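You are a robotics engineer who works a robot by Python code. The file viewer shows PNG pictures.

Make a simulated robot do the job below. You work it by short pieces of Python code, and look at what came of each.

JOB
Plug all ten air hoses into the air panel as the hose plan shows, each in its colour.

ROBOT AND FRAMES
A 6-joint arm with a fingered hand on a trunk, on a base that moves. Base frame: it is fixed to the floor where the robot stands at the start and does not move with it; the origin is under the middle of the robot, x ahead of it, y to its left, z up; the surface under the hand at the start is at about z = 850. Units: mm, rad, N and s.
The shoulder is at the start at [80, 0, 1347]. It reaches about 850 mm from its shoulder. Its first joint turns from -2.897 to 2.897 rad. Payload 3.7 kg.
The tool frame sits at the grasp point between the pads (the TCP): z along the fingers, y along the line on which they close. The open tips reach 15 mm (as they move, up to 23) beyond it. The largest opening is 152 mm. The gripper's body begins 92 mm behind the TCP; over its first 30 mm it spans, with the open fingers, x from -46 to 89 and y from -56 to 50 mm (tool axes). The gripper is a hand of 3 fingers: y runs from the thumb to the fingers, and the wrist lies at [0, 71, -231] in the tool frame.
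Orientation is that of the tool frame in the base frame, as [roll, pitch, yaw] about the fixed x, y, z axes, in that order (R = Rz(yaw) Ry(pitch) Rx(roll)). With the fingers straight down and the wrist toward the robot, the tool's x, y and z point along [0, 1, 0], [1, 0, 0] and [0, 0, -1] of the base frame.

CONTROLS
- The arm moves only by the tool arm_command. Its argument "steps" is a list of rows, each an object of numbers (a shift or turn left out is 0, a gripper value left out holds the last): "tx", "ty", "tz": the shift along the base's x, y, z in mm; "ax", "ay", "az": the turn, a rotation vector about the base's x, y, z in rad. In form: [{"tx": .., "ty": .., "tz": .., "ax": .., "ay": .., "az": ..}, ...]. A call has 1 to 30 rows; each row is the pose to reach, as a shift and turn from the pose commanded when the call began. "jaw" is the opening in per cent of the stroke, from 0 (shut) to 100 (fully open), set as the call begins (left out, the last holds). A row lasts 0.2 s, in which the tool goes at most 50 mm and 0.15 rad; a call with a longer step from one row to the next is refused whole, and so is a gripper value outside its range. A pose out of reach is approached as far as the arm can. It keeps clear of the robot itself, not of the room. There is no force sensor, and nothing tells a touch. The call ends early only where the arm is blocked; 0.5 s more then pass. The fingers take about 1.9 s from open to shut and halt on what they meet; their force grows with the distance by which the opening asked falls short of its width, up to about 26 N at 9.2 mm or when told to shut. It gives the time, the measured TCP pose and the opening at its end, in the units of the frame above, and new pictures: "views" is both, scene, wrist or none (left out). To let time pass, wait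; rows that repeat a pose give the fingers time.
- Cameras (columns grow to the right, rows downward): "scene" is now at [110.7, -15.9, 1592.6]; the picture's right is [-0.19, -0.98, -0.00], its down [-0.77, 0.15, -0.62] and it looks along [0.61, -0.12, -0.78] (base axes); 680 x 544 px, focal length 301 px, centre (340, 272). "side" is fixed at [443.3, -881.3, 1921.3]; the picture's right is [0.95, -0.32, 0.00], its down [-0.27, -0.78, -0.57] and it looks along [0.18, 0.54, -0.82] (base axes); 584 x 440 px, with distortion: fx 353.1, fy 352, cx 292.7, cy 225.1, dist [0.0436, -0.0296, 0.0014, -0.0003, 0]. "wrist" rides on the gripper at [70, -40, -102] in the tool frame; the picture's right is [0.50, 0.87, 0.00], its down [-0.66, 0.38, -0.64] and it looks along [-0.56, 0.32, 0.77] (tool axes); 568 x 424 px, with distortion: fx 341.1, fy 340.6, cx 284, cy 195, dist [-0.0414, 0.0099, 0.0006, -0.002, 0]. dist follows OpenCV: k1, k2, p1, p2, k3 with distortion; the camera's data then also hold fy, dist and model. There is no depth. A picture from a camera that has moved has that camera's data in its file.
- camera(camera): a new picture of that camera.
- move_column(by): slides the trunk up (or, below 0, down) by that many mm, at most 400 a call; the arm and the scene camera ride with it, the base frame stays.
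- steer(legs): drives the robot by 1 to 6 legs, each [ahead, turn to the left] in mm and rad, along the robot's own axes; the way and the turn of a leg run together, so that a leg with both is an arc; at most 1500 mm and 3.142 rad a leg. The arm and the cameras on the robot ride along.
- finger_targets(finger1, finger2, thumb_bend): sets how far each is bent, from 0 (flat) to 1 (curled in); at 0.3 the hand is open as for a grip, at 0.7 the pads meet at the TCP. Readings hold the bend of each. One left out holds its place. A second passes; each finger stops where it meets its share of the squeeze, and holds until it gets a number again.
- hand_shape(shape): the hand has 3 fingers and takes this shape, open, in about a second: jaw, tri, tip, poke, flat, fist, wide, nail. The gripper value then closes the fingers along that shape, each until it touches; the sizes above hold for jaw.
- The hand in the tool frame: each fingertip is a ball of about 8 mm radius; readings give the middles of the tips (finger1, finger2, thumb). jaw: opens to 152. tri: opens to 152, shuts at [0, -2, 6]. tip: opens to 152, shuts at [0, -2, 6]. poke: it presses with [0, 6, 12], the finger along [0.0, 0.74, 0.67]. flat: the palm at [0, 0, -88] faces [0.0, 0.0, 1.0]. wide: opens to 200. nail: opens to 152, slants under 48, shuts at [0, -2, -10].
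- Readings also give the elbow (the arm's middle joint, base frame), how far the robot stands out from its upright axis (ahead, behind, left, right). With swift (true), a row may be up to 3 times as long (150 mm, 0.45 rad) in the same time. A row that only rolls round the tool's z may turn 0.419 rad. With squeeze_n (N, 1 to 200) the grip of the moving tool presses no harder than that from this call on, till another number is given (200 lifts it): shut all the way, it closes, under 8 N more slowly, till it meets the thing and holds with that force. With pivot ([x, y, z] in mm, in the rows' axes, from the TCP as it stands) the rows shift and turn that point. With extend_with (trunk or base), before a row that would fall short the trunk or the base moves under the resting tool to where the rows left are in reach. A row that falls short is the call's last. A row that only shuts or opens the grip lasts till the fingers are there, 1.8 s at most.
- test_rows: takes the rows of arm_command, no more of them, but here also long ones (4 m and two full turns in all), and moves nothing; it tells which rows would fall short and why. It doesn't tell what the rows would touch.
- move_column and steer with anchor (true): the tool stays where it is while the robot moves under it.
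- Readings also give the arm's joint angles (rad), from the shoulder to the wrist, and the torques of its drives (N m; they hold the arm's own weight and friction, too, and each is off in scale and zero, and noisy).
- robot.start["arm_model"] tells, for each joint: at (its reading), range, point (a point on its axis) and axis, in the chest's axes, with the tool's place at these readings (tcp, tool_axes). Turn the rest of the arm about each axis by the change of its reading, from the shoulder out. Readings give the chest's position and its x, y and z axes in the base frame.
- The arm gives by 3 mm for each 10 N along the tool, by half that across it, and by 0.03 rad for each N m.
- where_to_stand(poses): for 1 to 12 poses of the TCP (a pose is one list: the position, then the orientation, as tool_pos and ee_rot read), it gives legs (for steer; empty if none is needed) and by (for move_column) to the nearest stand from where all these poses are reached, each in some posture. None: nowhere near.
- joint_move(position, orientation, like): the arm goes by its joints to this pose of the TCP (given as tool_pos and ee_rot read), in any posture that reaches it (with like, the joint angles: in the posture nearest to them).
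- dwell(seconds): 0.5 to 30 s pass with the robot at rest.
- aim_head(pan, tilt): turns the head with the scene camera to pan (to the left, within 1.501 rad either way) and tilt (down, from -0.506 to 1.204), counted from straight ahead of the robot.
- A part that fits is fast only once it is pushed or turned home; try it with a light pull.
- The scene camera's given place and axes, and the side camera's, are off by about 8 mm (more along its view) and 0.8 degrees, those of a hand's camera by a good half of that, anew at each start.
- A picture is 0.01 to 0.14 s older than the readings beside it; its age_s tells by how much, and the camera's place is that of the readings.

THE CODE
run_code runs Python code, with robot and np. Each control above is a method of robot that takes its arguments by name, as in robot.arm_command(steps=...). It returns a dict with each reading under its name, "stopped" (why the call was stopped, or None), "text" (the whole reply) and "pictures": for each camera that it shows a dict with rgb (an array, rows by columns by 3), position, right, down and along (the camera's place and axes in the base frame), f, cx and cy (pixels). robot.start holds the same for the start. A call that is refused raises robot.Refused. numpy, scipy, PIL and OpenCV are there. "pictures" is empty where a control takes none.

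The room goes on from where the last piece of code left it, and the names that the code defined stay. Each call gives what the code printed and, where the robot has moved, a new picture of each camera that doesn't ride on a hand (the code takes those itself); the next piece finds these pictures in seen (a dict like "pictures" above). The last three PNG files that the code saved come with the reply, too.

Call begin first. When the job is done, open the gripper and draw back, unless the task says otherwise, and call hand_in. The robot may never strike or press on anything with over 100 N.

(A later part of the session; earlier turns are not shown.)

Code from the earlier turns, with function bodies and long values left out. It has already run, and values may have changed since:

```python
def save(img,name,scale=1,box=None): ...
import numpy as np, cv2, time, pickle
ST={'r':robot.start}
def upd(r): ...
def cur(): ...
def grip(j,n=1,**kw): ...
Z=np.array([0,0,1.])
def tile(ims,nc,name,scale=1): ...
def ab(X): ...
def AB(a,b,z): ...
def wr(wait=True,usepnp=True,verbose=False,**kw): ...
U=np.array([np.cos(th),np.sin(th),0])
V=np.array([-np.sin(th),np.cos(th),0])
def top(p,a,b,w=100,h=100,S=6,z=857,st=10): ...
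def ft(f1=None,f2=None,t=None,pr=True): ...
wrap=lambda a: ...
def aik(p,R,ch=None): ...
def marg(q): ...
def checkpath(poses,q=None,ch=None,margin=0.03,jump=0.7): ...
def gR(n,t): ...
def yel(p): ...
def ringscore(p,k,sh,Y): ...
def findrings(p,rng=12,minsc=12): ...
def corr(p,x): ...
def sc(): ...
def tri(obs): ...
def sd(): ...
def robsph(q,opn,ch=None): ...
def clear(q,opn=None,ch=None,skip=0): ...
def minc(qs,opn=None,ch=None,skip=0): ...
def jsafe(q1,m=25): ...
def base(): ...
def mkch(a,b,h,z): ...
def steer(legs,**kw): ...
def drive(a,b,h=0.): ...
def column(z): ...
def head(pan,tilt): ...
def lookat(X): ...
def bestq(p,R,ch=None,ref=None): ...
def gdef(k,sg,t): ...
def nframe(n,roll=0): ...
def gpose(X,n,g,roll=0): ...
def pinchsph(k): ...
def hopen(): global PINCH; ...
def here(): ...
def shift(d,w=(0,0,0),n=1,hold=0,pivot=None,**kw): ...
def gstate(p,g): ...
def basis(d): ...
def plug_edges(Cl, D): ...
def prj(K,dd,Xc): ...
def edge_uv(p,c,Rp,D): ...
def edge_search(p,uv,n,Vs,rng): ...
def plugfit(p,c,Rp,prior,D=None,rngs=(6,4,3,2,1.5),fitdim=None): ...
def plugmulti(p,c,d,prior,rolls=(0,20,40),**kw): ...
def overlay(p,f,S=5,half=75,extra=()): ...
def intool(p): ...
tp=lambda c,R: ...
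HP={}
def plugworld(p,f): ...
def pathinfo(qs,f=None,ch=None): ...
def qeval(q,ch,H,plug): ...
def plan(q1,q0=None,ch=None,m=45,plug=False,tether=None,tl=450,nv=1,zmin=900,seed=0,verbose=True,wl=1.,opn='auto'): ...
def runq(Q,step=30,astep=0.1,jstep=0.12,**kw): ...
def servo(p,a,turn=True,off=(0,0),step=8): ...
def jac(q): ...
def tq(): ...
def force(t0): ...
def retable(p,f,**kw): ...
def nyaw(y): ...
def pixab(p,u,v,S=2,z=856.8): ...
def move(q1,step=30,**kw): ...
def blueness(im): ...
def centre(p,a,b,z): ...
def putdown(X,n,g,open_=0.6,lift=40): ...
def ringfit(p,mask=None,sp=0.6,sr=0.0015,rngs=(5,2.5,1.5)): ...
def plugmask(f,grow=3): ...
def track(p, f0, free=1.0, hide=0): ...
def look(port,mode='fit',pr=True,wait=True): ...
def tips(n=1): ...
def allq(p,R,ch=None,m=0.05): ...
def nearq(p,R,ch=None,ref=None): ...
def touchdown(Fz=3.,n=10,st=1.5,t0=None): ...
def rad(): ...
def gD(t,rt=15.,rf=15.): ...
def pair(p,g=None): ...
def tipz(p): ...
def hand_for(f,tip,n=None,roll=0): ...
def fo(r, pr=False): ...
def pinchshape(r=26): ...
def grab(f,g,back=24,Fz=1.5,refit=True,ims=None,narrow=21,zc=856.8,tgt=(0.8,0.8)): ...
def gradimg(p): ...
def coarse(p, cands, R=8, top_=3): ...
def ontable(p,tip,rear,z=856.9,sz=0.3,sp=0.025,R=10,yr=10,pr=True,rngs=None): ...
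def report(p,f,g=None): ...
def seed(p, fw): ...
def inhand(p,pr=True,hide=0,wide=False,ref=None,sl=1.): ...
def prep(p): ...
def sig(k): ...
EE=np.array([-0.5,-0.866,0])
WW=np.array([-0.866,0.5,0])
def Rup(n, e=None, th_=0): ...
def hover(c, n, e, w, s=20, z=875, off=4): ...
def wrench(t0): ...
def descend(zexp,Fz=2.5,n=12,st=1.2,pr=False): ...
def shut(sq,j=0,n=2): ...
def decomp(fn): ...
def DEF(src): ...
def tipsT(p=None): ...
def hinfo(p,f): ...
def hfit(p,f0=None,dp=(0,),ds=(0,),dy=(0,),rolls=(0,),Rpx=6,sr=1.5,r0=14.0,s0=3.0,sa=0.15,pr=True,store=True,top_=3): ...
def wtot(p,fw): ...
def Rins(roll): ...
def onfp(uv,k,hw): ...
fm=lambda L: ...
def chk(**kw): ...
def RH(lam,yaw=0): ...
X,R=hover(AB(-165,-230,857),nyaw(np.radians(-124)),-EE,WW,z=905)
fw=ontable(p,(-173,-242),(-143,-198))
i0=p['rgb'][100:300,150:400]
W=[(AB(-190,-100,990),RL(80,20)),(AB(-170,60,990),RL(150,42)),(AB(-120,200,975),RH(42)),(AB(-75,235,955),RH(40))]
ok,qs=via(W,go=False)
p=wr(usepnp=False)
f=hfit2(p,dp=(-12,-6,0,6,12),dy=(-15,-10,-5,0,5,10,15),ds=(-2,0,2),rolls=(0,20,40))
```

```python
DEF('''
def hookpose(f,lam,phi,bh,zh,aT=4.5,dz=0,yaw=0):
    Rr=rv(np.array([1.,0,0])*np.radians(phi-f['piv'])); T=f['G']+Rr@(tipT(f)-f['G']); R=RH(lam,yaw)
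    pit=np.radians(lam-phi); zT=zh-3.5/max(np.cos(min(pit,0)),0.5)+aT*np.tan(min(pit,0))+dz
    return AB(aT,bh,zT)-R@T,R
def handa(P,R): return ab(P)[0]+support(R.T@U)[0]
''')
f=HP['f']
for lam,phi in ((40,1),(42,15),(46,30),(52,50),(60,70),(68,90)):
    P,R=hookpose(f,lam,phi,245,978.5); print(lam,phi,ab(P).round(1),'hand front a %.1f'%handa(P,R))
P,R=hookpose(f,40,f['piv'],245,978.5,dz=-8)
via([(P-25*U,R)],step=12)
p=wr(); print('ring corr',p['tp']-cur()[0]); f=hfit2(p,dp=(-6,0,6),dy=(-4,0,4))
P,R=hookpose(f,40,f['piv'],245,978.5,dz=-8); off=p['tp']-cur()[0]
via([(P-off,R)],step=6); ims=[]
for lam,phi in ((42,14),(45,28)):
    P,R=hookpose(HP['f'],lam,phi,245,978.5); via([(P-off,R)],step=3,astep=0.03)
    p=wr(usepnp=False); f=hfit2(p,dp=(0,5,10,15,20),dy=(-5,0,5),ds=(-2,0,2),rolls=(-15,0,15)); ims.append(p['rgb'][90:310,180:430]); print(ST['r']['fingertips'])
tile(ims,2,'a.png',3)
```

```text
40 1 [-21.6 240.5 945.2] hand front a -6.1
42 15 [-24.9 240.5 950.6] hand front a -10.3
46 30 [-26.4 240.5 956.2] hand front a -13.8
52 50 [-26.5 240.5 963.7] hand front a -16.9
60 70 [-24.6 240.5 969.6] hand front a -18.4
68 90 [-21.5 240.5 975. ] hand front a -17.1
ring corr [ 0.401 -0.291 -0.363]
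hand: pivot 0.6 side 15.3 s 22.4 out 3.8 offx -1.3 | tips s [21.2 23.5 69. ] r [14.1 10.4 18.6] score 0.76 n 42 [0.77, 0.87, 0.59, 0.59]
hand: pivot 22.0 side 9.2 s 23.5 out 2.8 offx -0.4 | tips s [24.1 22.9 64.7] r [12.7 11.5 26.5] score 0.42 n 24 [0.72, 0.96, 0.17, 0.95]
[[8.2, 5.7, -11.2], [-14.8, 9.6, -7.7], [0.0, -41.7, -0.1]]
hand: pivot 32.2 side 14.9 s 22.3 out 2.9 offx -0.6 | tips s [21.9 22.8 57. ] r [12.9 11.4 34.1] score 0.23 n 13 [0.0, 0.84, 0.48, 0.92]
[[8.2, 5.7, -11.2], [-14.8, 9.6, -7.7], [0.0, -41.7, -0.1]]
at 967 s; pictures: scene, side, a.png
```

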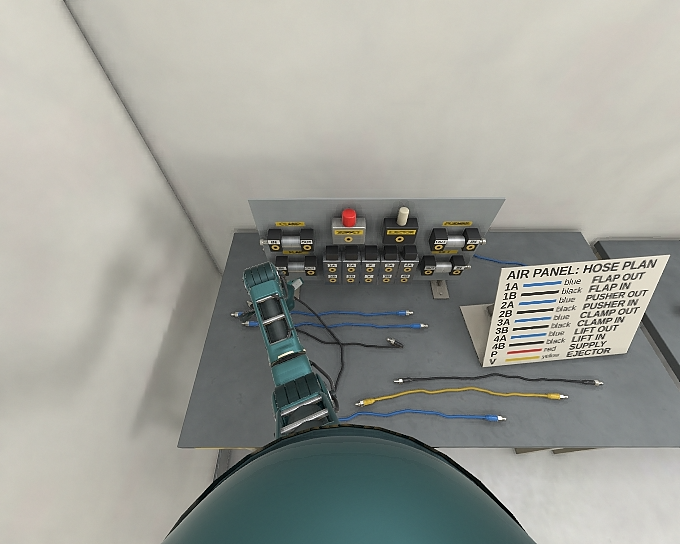

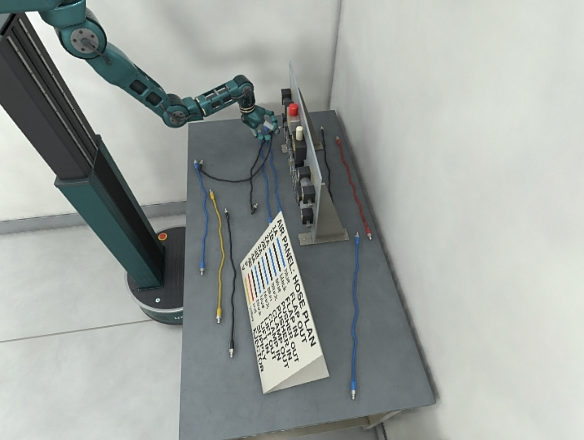

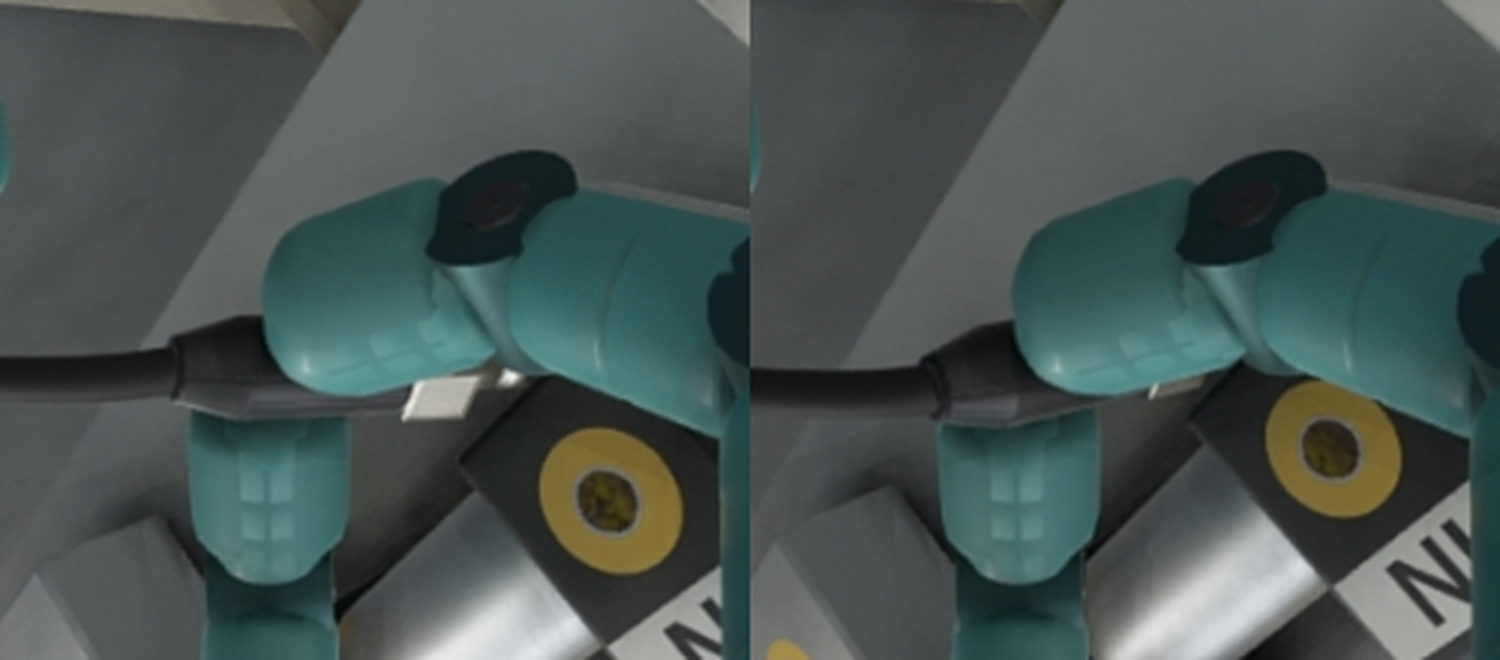

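```python
fh=HP['f']; ims=[]
for lam,phi in ((49,42),(54,56),(60,72),(66,88)):
    P,R=hookpose(fh,lam,phi,245,978.5,aT=5); via([(P-off,R)],step=3,astep=0.03)
    p=wr(usepnp=False); ims.append(p['rgb'][70:310,170:410]); print(ST['r']['fingertips'])
tile(ims,4,'a.png',1.9)
DEF('''
def repivot(f,phi):
    Rr=rv(np.array([1.,0,0])*np.radians(phi-f['piv']))
    return dict(c=f['G']+Rr@(f['c']-f['G']),R=Rr@f['R'],d=Rr@f['d'])
''')
f=hfit2(p,repivot(fh,88),dp=(-12,-6,0,6,12),dy=(-15,-10,-5,0,5,10,15),ds=(-4,-2,0,2,4),rolls=(0,20,40))
save(f['ov'],'b.png',1)
```

```text
[[8.2, 5.7, -11.2], [-15.3, 8.1, -6.9], [0.0, -41.7, -0.1]]
[[8.2, 5.7, -11.2], [-16.4, 8.7, -6.7], [0.0, -41.7, -0.1]]
[[8.2, 5.7, -11.2], [-16.4, 8.7, -6.7], [0.0, -41.7, -0.1]]
[[7.5, 4.5, -12.0], [-16.1, 9.1, -8.2], [0.0, -41.7, -0.1]]
hand: pivot 87.8 side 4.5 s 27.2 out 2.0 offx -1.1 | tips s [28.2 26.1 18.7] r [13.  11.6 47.1] score 0.60 n 42 [0.57, 0.39, 0.85, 0.55]
at 973 s; pictures: scene, side, a.png, b.png
```

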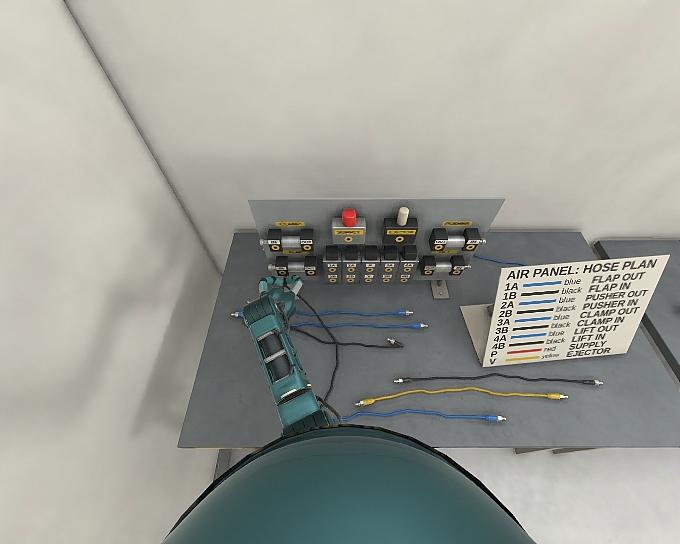

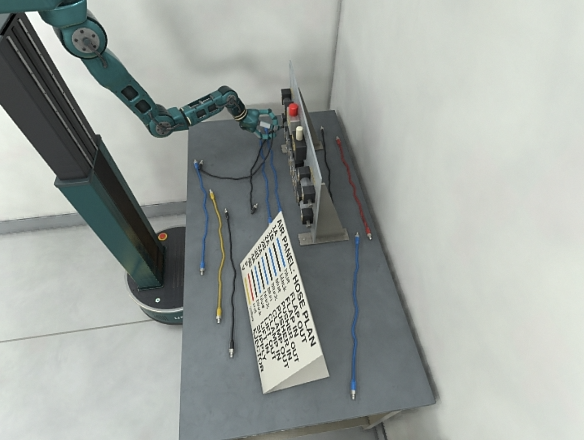

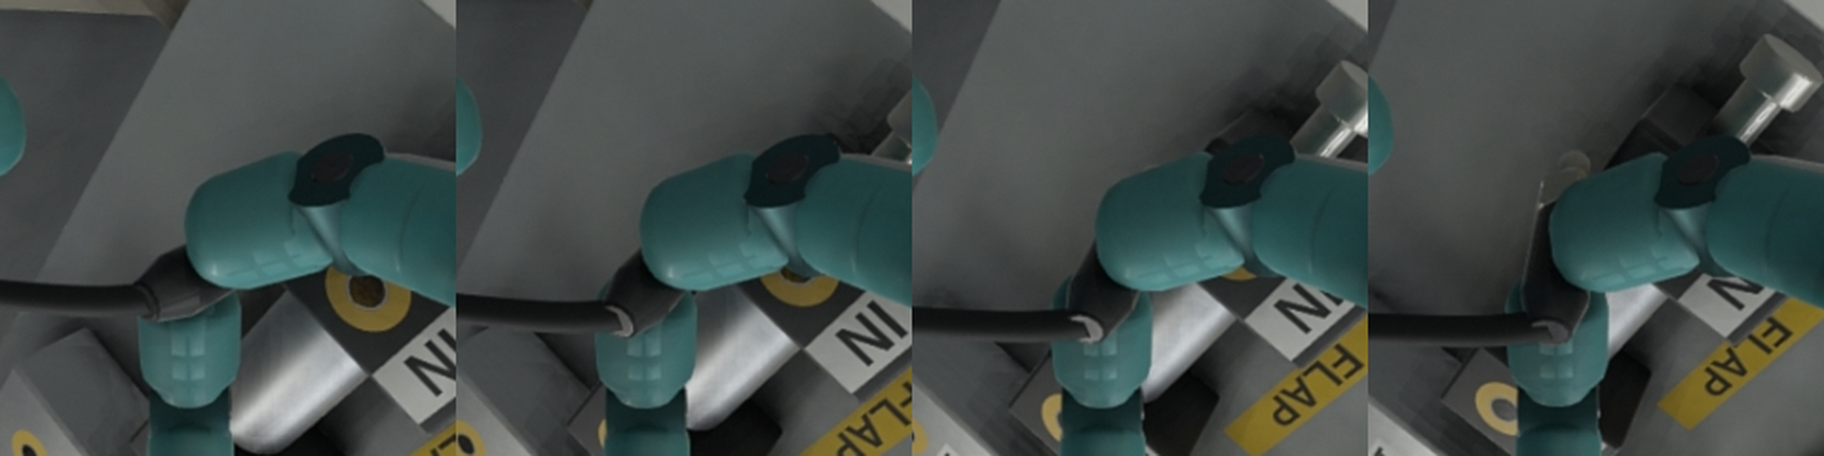

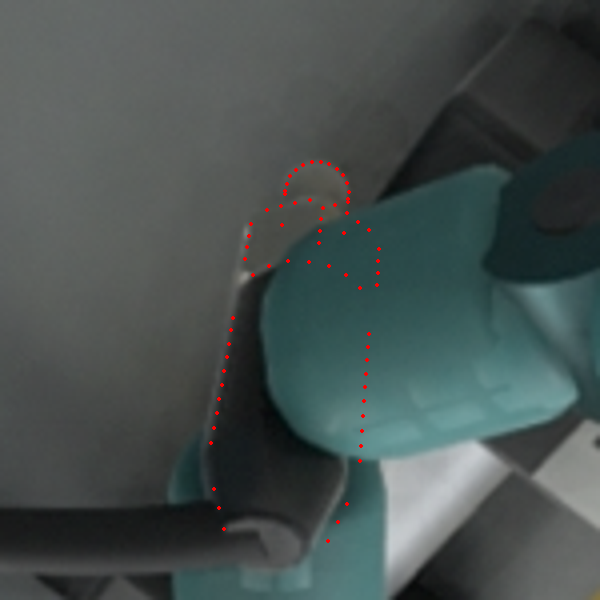

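```python
ft(t=0.56); ft(t=0.6)
p=wr(usepnp=False); save(p['rgb'][50:330,130:430],'a.png',2.5)
```

```text
{'thumb_bend': 0.56} bend [0.75, 0.71, 0.57] tips [[7.5, 4.5, -12.0], [-16.1, 9.1, -8.2], [0.2, -24.3, -3.2]] open 15.6
{'thumb_bend': 0.6} bend [0.75, 0.71, 0.6] tips [[7.5, 4.5, -12.0], [-16.1, 9.1, -8.2], [-0.2, -17.6, -3.0]] open 10.3
at 976 s; pictures: scene, side, a.png
```

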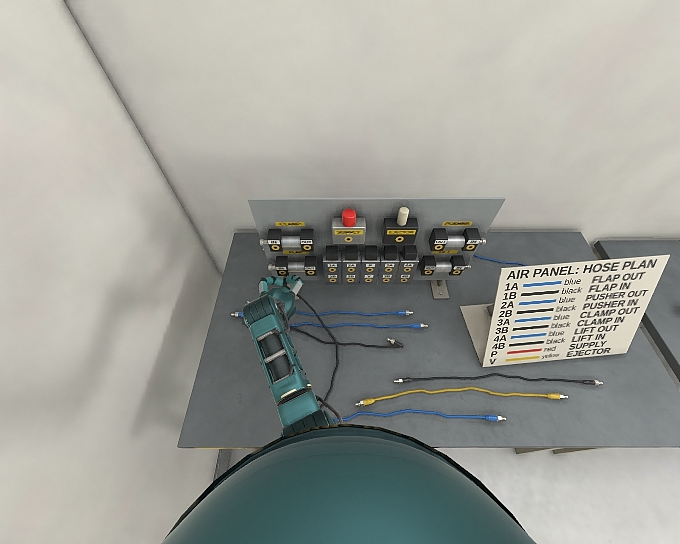

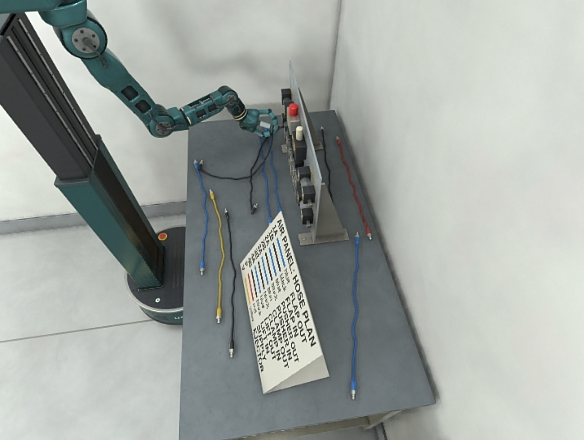

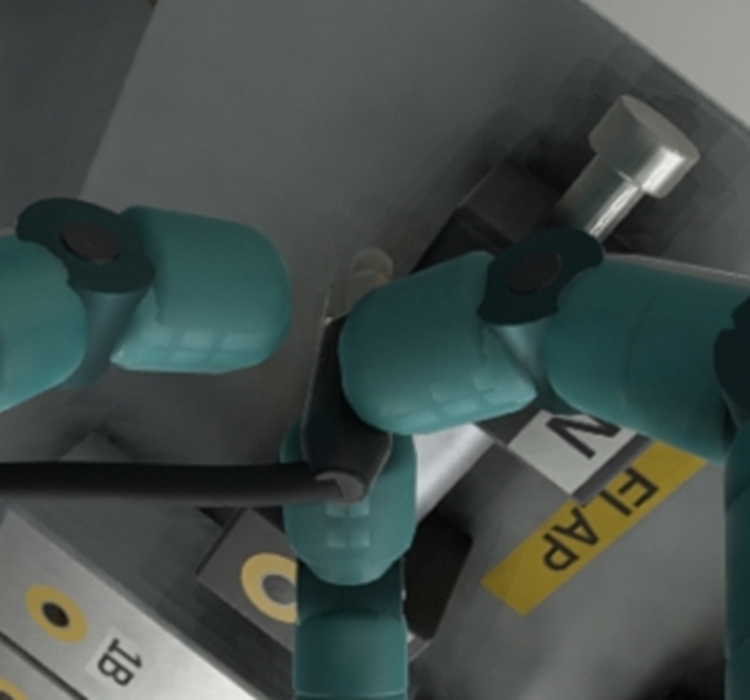

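```python
ft(t=0.645); ims=[wr(usepnp=False)['rgb'][70:310,170:410]]
shut(12,n=6); p=wr(usepnp=False); ims.append(p['rgb'][70:310,170:410])
shut(26,n=6); p=wr(usepnp=False); ims.append(p['rgb'][70:310,170:410])
f=hfit2(p,dp=(-12,-6,0,6,12),dy=(-10,-5,0,5,10),ds=(-4,-2,0,2,4),rolls=(0,20,40),Rpx=14,use=(0,1,2),r0=11.5)
tile(ims,3,'a.png',2.5); save(f['ov'],'b.png',1)
```

```text
{'thumb_bend': 0.645} bend [0.75, 0.71, 0.65] tips [[7.5, 4.5, -12.0], [-16.1, 9.1, -8.2], [0.5, -11.3, -0.9]] open 5.2
opening 0.1 [[9.8, 5.2, -11.1], [-16.1, 9.1, -8.2], [0.1, -4.6, -6.0]]
opening 0.1 [[8.8, 4.4, -11.7], [-16.1, 9.1, -8.2], [-0.3, -4.0, -6.3]]
hand: pivot 94.7 side 2.8 s 21.2 out -4.4 offx -1.1 | tips s [23.7 21.8 18. ] r [13.  12.6 11.7] score 0.31 n 22 [0.56, 0.41, 1.0, 0.49]
at 981 s; pictures: scene, side, a.png, b.png
```

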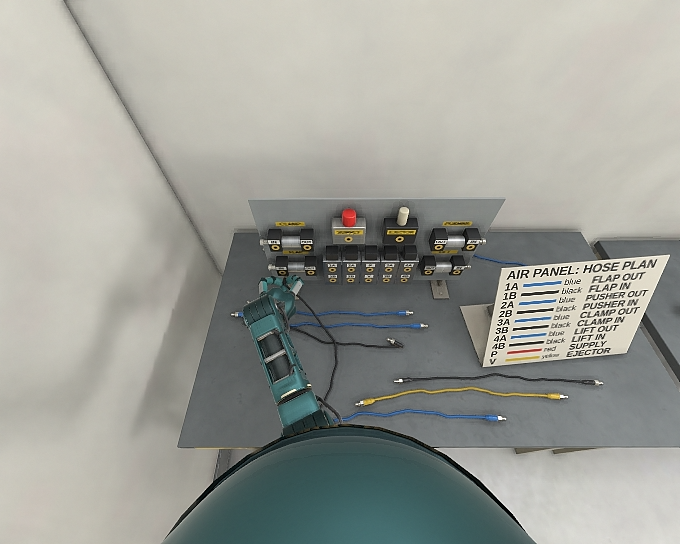

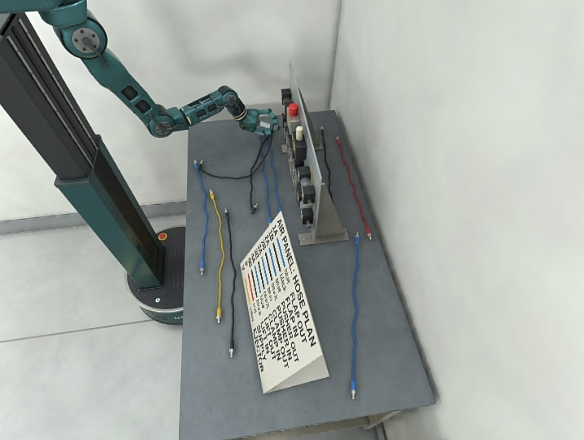

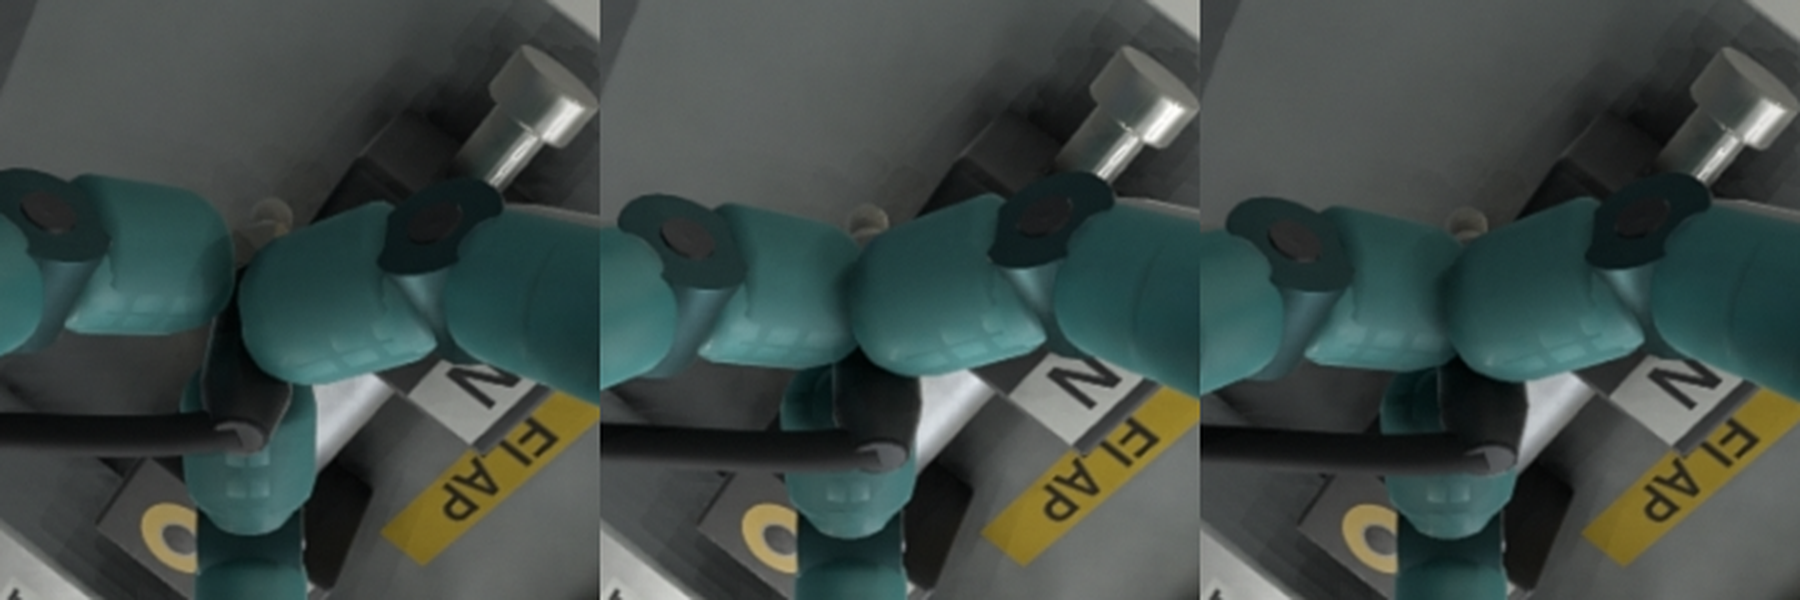

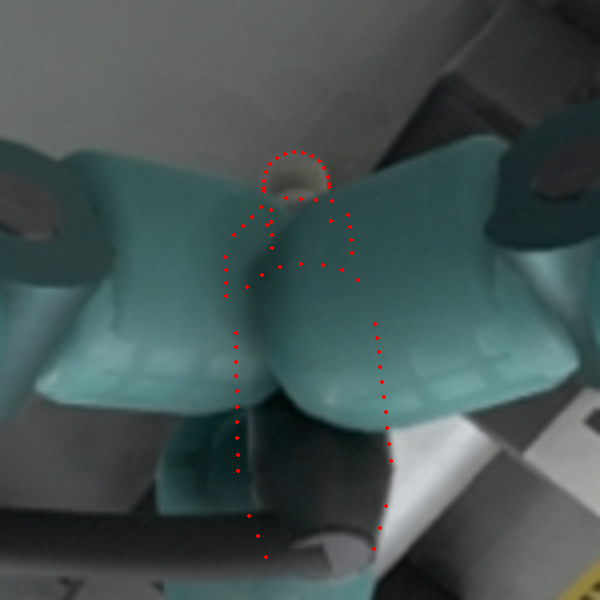

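```python
shift(-6*Z-12*U,n=3); shift(-30*U,n=3)
DEF('''
def Rfor(d,roll):
    # hand orientation that puts the in-hand direction d along U, rolled like Rins(roll)
    R0=Rins(np.radians(roll)); v=R0@d; ax=np.cross(v,U); s_=np.linalg.norm(ax)
    return rv(ax/max(s_,1e-9)*np.arctan2(s_,v@U))@R0
def tipP(f): return f['c']+f['d']*DIM['Ln']
def portpose(f,port,a,roll=-60):
    R=Rfor(f['d'],roll); return PORT[port]+a*U-R@tipP(f),R
def look3(port,wide=False,hide=False,pr=True,**kw):
    p=wr(usepnp=False)
    if wide: f=hfit2(p,dp=(-8,-4,0,4,8),dy=(-8,-4,0,4,8),ds=(-4,-2,0,2,4),rolls=(0,20,40),Rpx=8,use=(0,1,2),r0=12,pr=pr,**kw)
    elif hide: f=HP['f']
    else: f=hfit2(p,use=(0,1,2),r0=12,s0=2,sa=0.08,pr=pr,**kw)
    ringfit(p,plugmask(f))
    p['e']=ab(p['tp']+p['tR']@tipP(f))-ab(PORT[port]); p['dw']=p['tR']@f['d']; p['fit']=f
    im=overlay(intool(p),f,5,55); p['ov']=im
    if pr: print('  tip',p['e'].round(2),'yaw %.1f pitch %.1f'%(np.degrees(p['dw']@V),np.degrees(p['dw'][2])),'ring pts',p.get('nr'),np.round(p.get('dx',np.zeros(3))[:3],1),round(p.get('rres',0),2))
    return p
''')
f=HP['f']; P,R=portpose(f,'1B',-20)
W=[(P-45*U+15*Z,R),(P,R)]
ok,qs=via(W,go=False); print(ok,np.round(qs[-1],2),min(marg(q) for q in qs),minc(qs,hopen()))
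via(W,step=12,astep=0.06)
p=look3('1B',wide=True); save(p['ov'],'a.png',1); save(p['rgb'],'b.png',1.5)
```

```text
True [-0.16 -0.03  1.23 -0.59 -0.3   0.69] 0.7763507713684004 (np.float64(29.56176168268223), 'table')
hand: pivot 89.8 side 7.0 s 16.8 out -5.6 offx -2.3 | tips s [16.  18.8 15.7] r [11.5  7.4  9.8] score 0.19 n 18 [0.53, 0.0, 0.46, 0.1]
  tip [-25.81   2.59   2.96] yaw 4.2 pitch 5.2 ring pts 261 [ 0.5  0.4 -0.1] 0.36
at 988 s; pictures: scene, side, a.png, b.png
```

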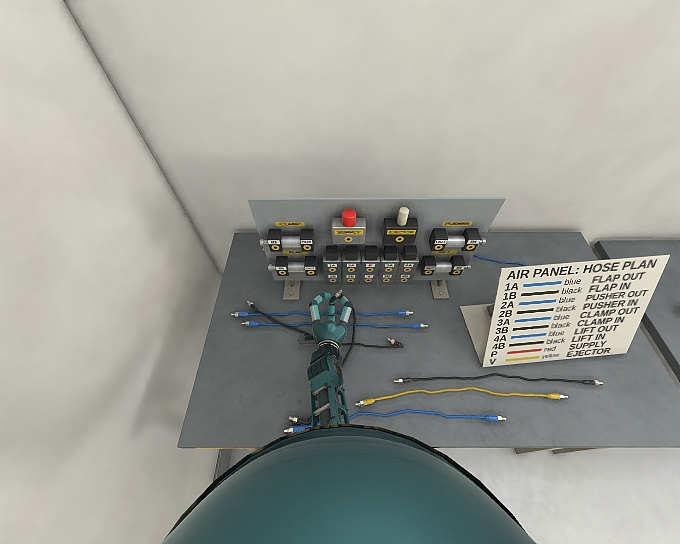

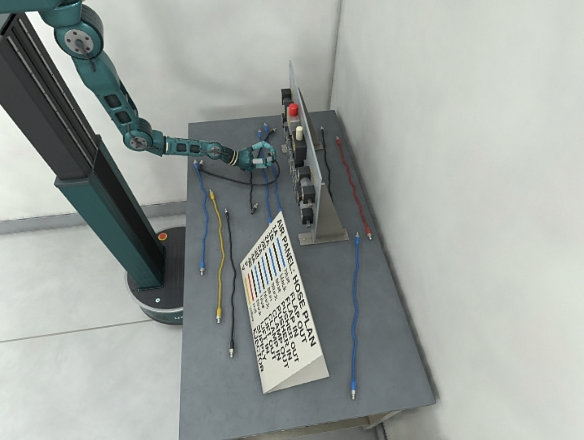

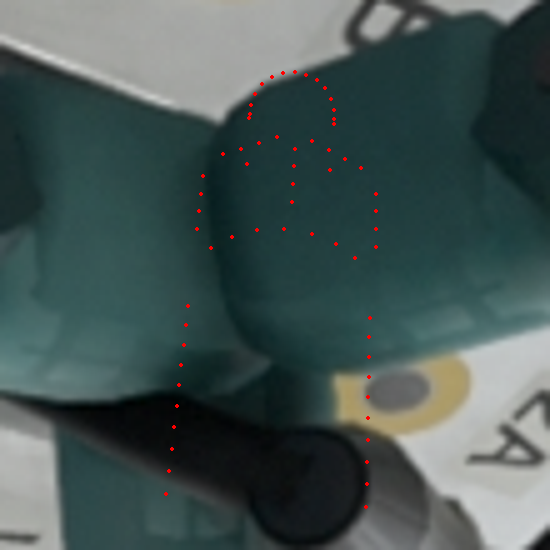

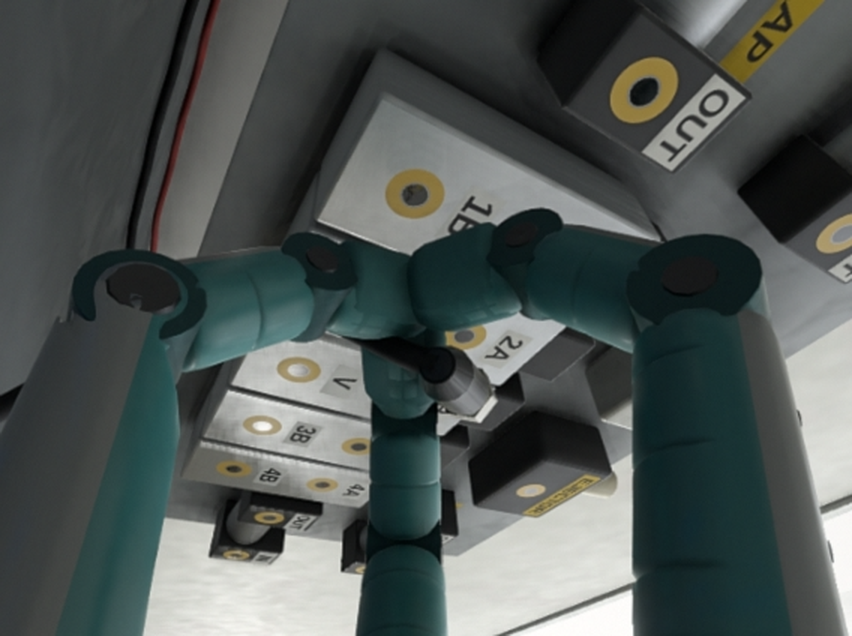

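```python
via([(AB(-150,80,960),RH(75)),(AB(-215,20,915),RL(140,35)),(AB(-215,-10,885),RL(120,12))],step=15,astep=0.07)
p=wr(usepnp=False); i0=p['rgb']; print(ST['r']['fingertips'])
via([(AB(-215,-10,862),RL(115,5))],step=8)
shut(200,j=30,n=5); upd(robot.dwell(seconds=0.5)); shift((0,0,55),n=5)
p=wr(); tile([i0,p['rgb']],2,'a.png',1.3)
s_=sc(); save(top(s_,-230,100,700,420,1.6,z=853,st=40),'b.png',1)
```

```text
[[8.0, 4.3, -11.5], [-7.9, 3.8, -12.2], [0.4, -1.2, -10.9]]
opening 47.4 [[27.4, 15.7, -9.3], [-26.8, 15.4, -10.2], [0.4, -30.6, -8.8]]
at 1002 s; pictures: scene, side, a.png, b.png
```

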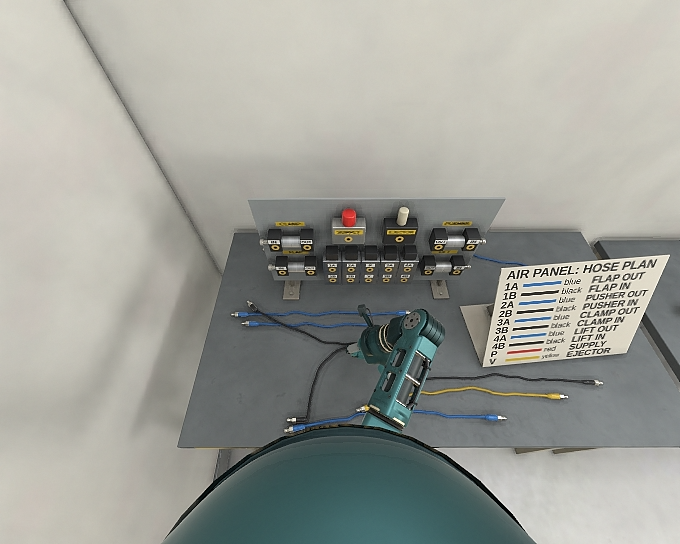

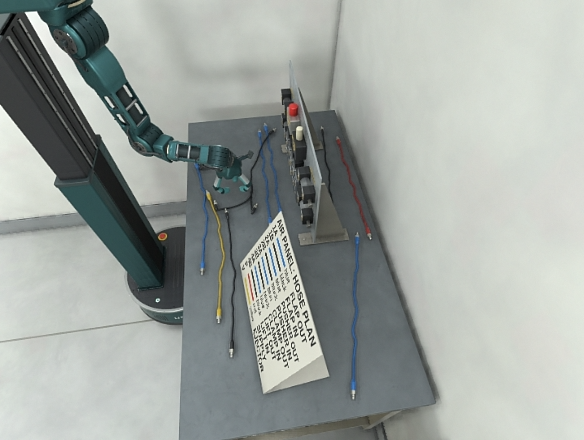

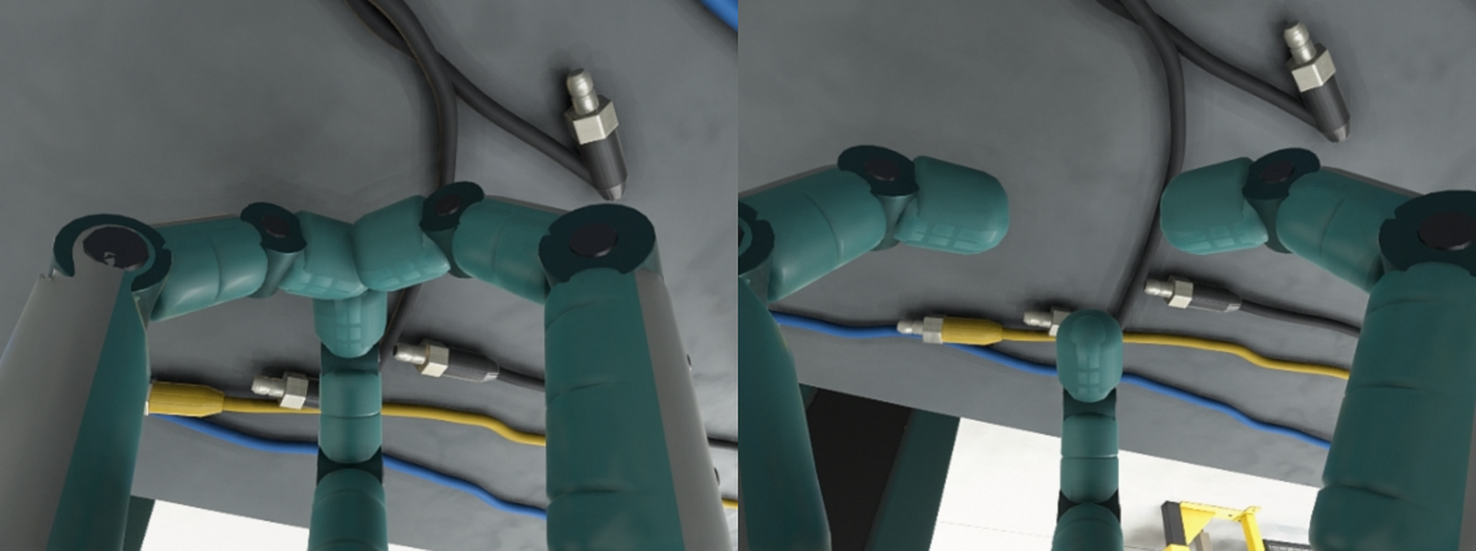

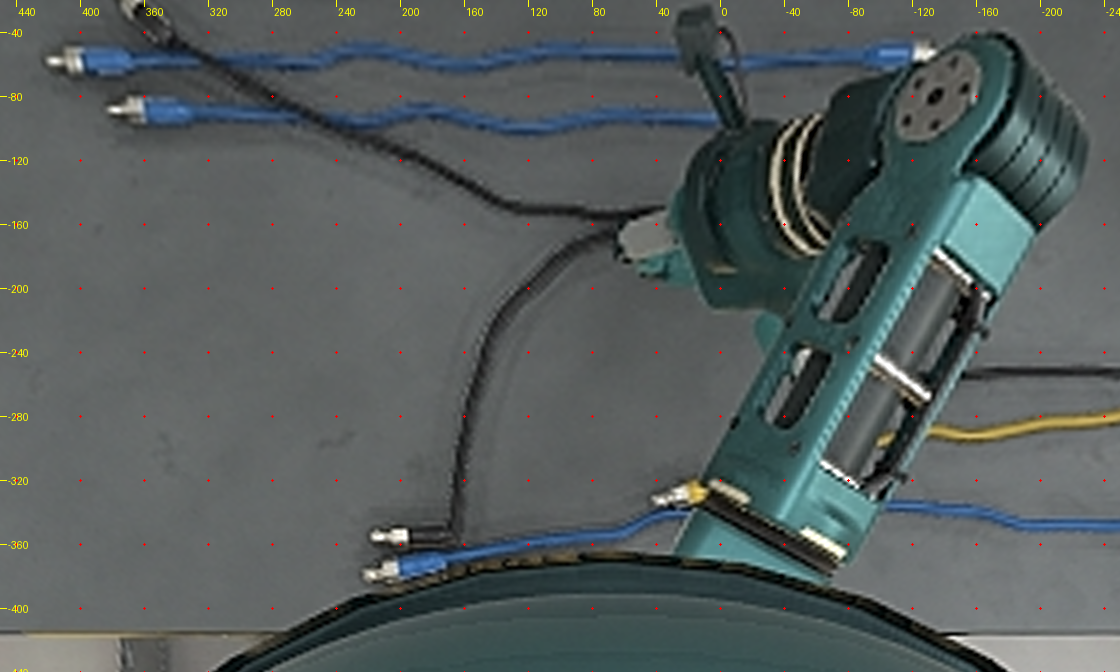

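```python
grip(24)
via([(AB(-230,300,990),RL(110,20))],step=30)
s_=sc(); save(top(s_,-210,40,800,440,1.6,z=853,st=40),'a.png',1)
```

```text
at 1006 s; pictures: scene, side, a.png
```

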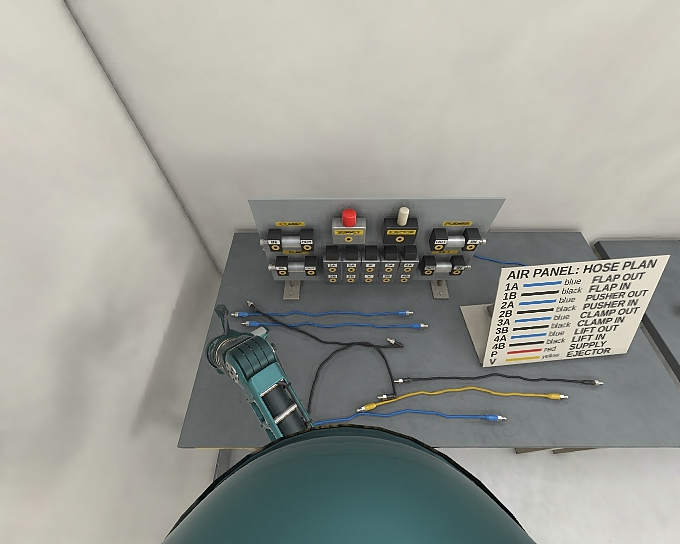

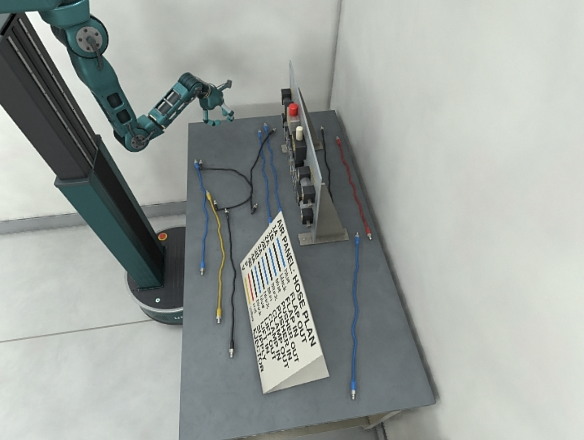

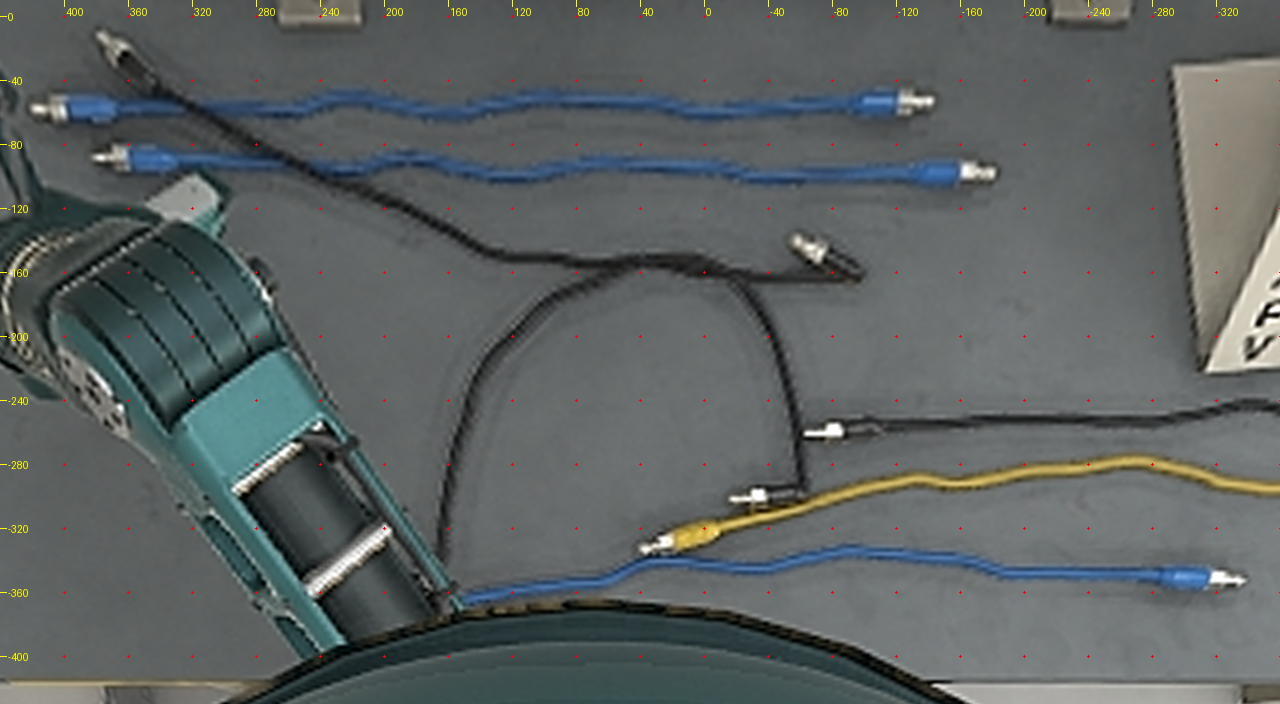

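```python
DEF('''
def shape(nm,j):
    if ST['r']['shape']!=nm: upd(robot.hand_shape(shape=nm))
    upd(robot.arm_command(steps=[row((0,0,0),(0,0,0))]*2,jaw=j,squeeze_n=200)); upd(robot.dwell(seconds=0.5))
def drag(A,Bs,R,ztop=863.5,Fz=2.0,lift=45):
    # closed jaw fingertips pressed on a thing at A=(a,b), slid through Bs
    dn=-R.T@Z; tipc=np.array([0,0,6.]); zt=ztop+7.5
    X=AB(A[0],A[1],zt)-R@tipc
    via([(X+30*Z,R)],step=25); via([(X+5*Z,R)],step=10); upd(robot.dwell(seconds=0.5)); t0=tq()
    for i in range(9):
        shift((0,0,-1.2),hold=1); F=force(t0)
        if F[2]<-Fz: break
    print('pressed at',(cur()[0]+R@tipc)[2].round(1),F.round(1)); prev=np.array(A,float)
    for B in Bs:
        v=np.array(B,float)-prev; prev=np.array(B,float)
        shift(v[0]*U+v[1]*V,n=int(np.ceil(np.linalg.norm(v)/6)))
    shift((0,0,lift),n=3)
''')
shape('jaw',0)
column(1402)
R=Rup(V)
drag((-299,-42),[(-270,0),(-245,45)],R)
shape('nail',24)
X,R=hover(AB(-245,65,857),-V,-EE,WW,z=925); via([(X,R)])
p=wr(); save(top(p,-240,40,180,140,5),'a.png',1)
```

```text
via: unreachable at 13 of 14 [ 0.67 -0.1   2.11  0.78 -1.99  1.73]
Traceback (most recent call last):
  File "code151", line 22, in <module>
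    drag((-299,-42),[(-270,0),(-245,45)],R)
    ~~~~^^^^^^^^^^^^^^^^^^^^^^^^^^^^^^^^^^^
Halt
at 1014 s; pictures: scene, side
```

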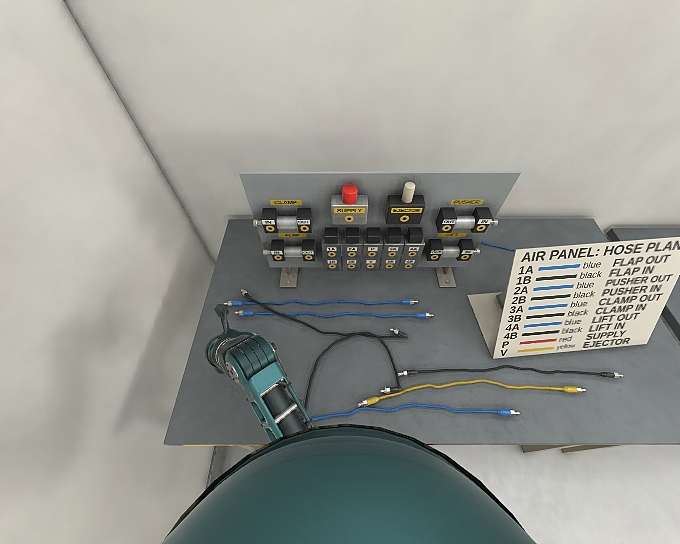

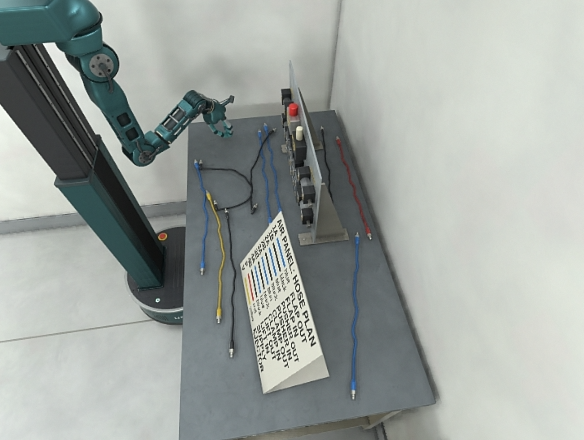

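```python
DEF('''
def qm(q): return min(marg(q),q[1]+0.36,abs(q[4])-0.2,(q[2]-0.45)*0.6)
def standscore(poses,ch):
    m=0.35
    for P,R in poses:
        L=[q for q in allq(P,R,ch,0.0) if q[4]<0]
        if not L: return -1
        m=min(m,max(qm(q) for q in L))
        if m<0: return m
    return m
def fitstand(poses,bs=None,pr=True):
    a0,b0,h0,z0=base(); best=None
    for b in (bs or [b0]):
        for a in [a0]+list(range(-860,-540,30)):
            if b>200 and a>-650: continue
            for z in (z0,1300,1335,1370,1405,1440,1470):
                m=standscore(poses,mkch(a,b,0,z)); sc_=min(m,0.25)-abs(a-a0)*2e-4-abs(z-z0)*1.5e-4-abs(b-b0)*4e-4-0.02*(abs(b-b0)>5)
                if best is None or sc_>best[0]: best=(sc_,a,b,z,m)
    if pr: print('stand',np.round(best[1:4]),'margin %.2f'%best[4])
    return best[1:]
def setstand(a,b,z,m=None,anchor=False):
    a0,b0,h0,z0=base()
    def col():
        dz=z-base()[3]
        if abs(dz)>5:
            low=cur()[0][2]+dz<915 and dz<0
            r=robot.move_column(by=float(dz),**({'anchor':True} if (anchor or low) else {})); upd(r)
    if z>z0: col()
    if abs(b-b0)>10: sidestep(a,b)
    elif abs(a-a0)>5: toa(a,anchor or (a>a0 and ab(cur()[0])[0]+a-a0>-150))
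    if z<z0: col()
''')
import time; t_=time.time()
R=Rup(V)
st=fitstand([(AB(-299,-42,905),R),(AB(-245,45,920),R),(AB(-245,45,848),R)]); print(time.time()-t_)
setstand(*st); print(base(),ab(cur()[0]))
drag((-299,-42),[(-270,0),(-245,45)],R)
shape('nail',24)
via([(AB(-245,45,920),R)])
p=wr(); save(top(p,-240,40,180,140,5),'a.png',1)
```

```text
stand [-680.   80. 1470.] margin 0.27
0.08177733421325684
(np.float64(-680.0787760172124), np.float64(79.36174786388442), np.float64(0.0009866488707039878), np.float64(1466.7)) [-297.183  297.462  990.4  ]
pressed at 874.3 [ 1.3 -0.1 -3.5]
at 1033 s; pictures: scene, side, a.png
```

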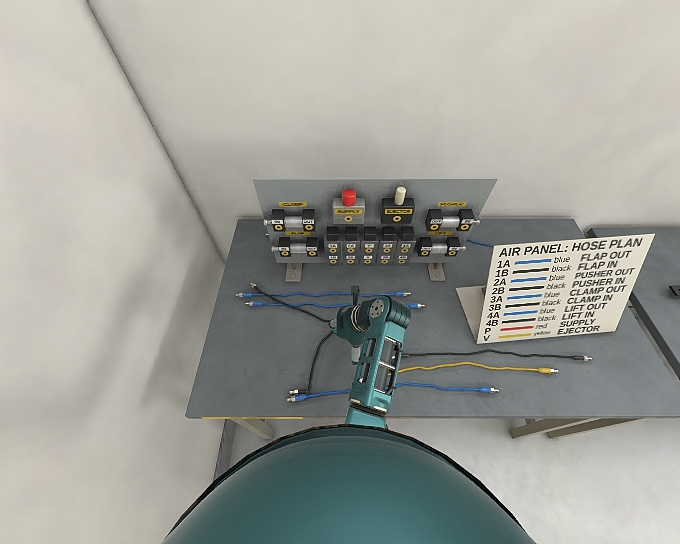

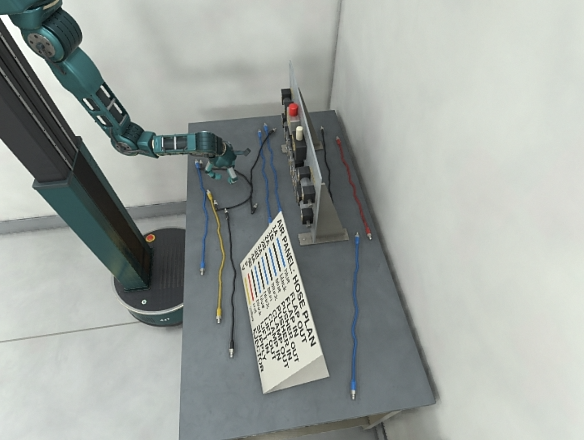

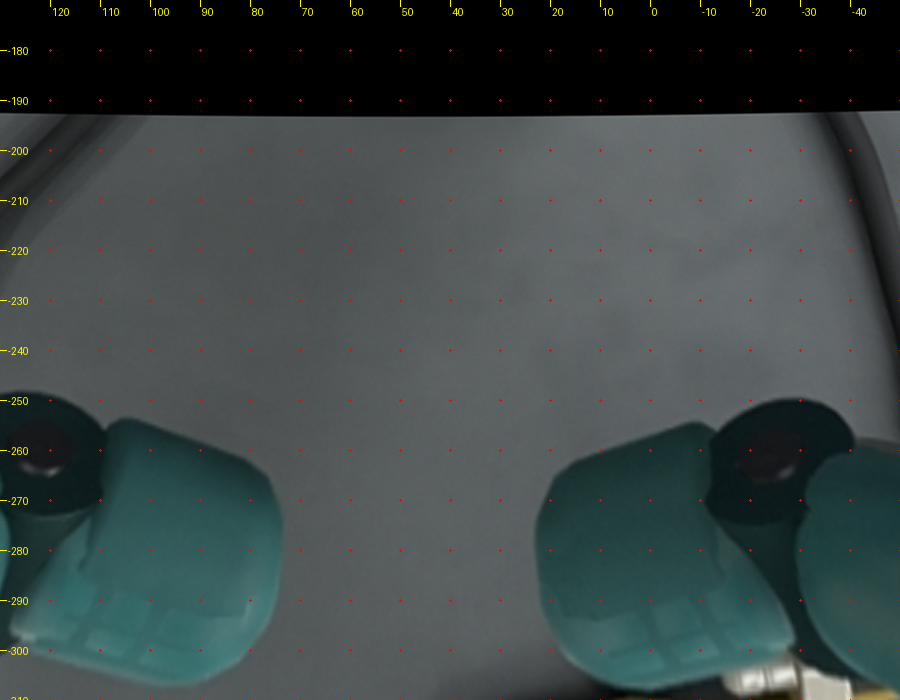

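```python
DEF('''
def drag(A,Bs,R,zt=868.5,lift=45):
    # closed jaw fingertips (tip centres at height zt) pressed on a thing at A=(a,b), slid through Bs
    tipc=np.array([0,0,6.]); X=AB(A[0],A[1],zt)-R@tipc
    via([(X+30*Z,R)],step=25); via([(X+8*Z,R)],step=10); upd(robot.dwell(seconds=0.5)); t0=tq()
    for i in range(4):
        shift((0,0,-2),hold=1); F=force(t0)
        if F[2]<-8: break
    print('pressed at',(cur()[0]+R@tipc)[2].round(1),F.round(1)); prev=np.array(A,float)
    for B in Bs:
        v=np.array(B,float)-prev; prev=np.array(B,float)
        shift(v[0]*U+v[1]*V,n=int(np.ceil(np.linalg.norm(v)/6)))
    shift((0,0,lift),n=3)
''')
via([(AB(-300,-40,915),R)])
p=wr(); i0=top(p,-295,-40,140,100,5)
fw=ontable(p,(-305,-15),(-303,-68))
g=ab(fw['c']-16*fw['d'])
shape('jaw',0)
drag(g[:2],[(-270,0),(-245,45)],R)
shape('nail',24)
via([(AB(-245,45,915),R)])
p=wr(); tile([i0,top(p,-245,40,140,100,5)],2,'a.png',1)
```

```text
table plug c [-302.   -26.8  856.9] yaw 99.5 pitch 1.0 score 0.74 n 70 [0.93, 0.79, 0.64, 0.47]
pressed at 875.9 [ 0.7 -0.3 -9.9]
at 1058 s; pictures: scene, side, a.png
```

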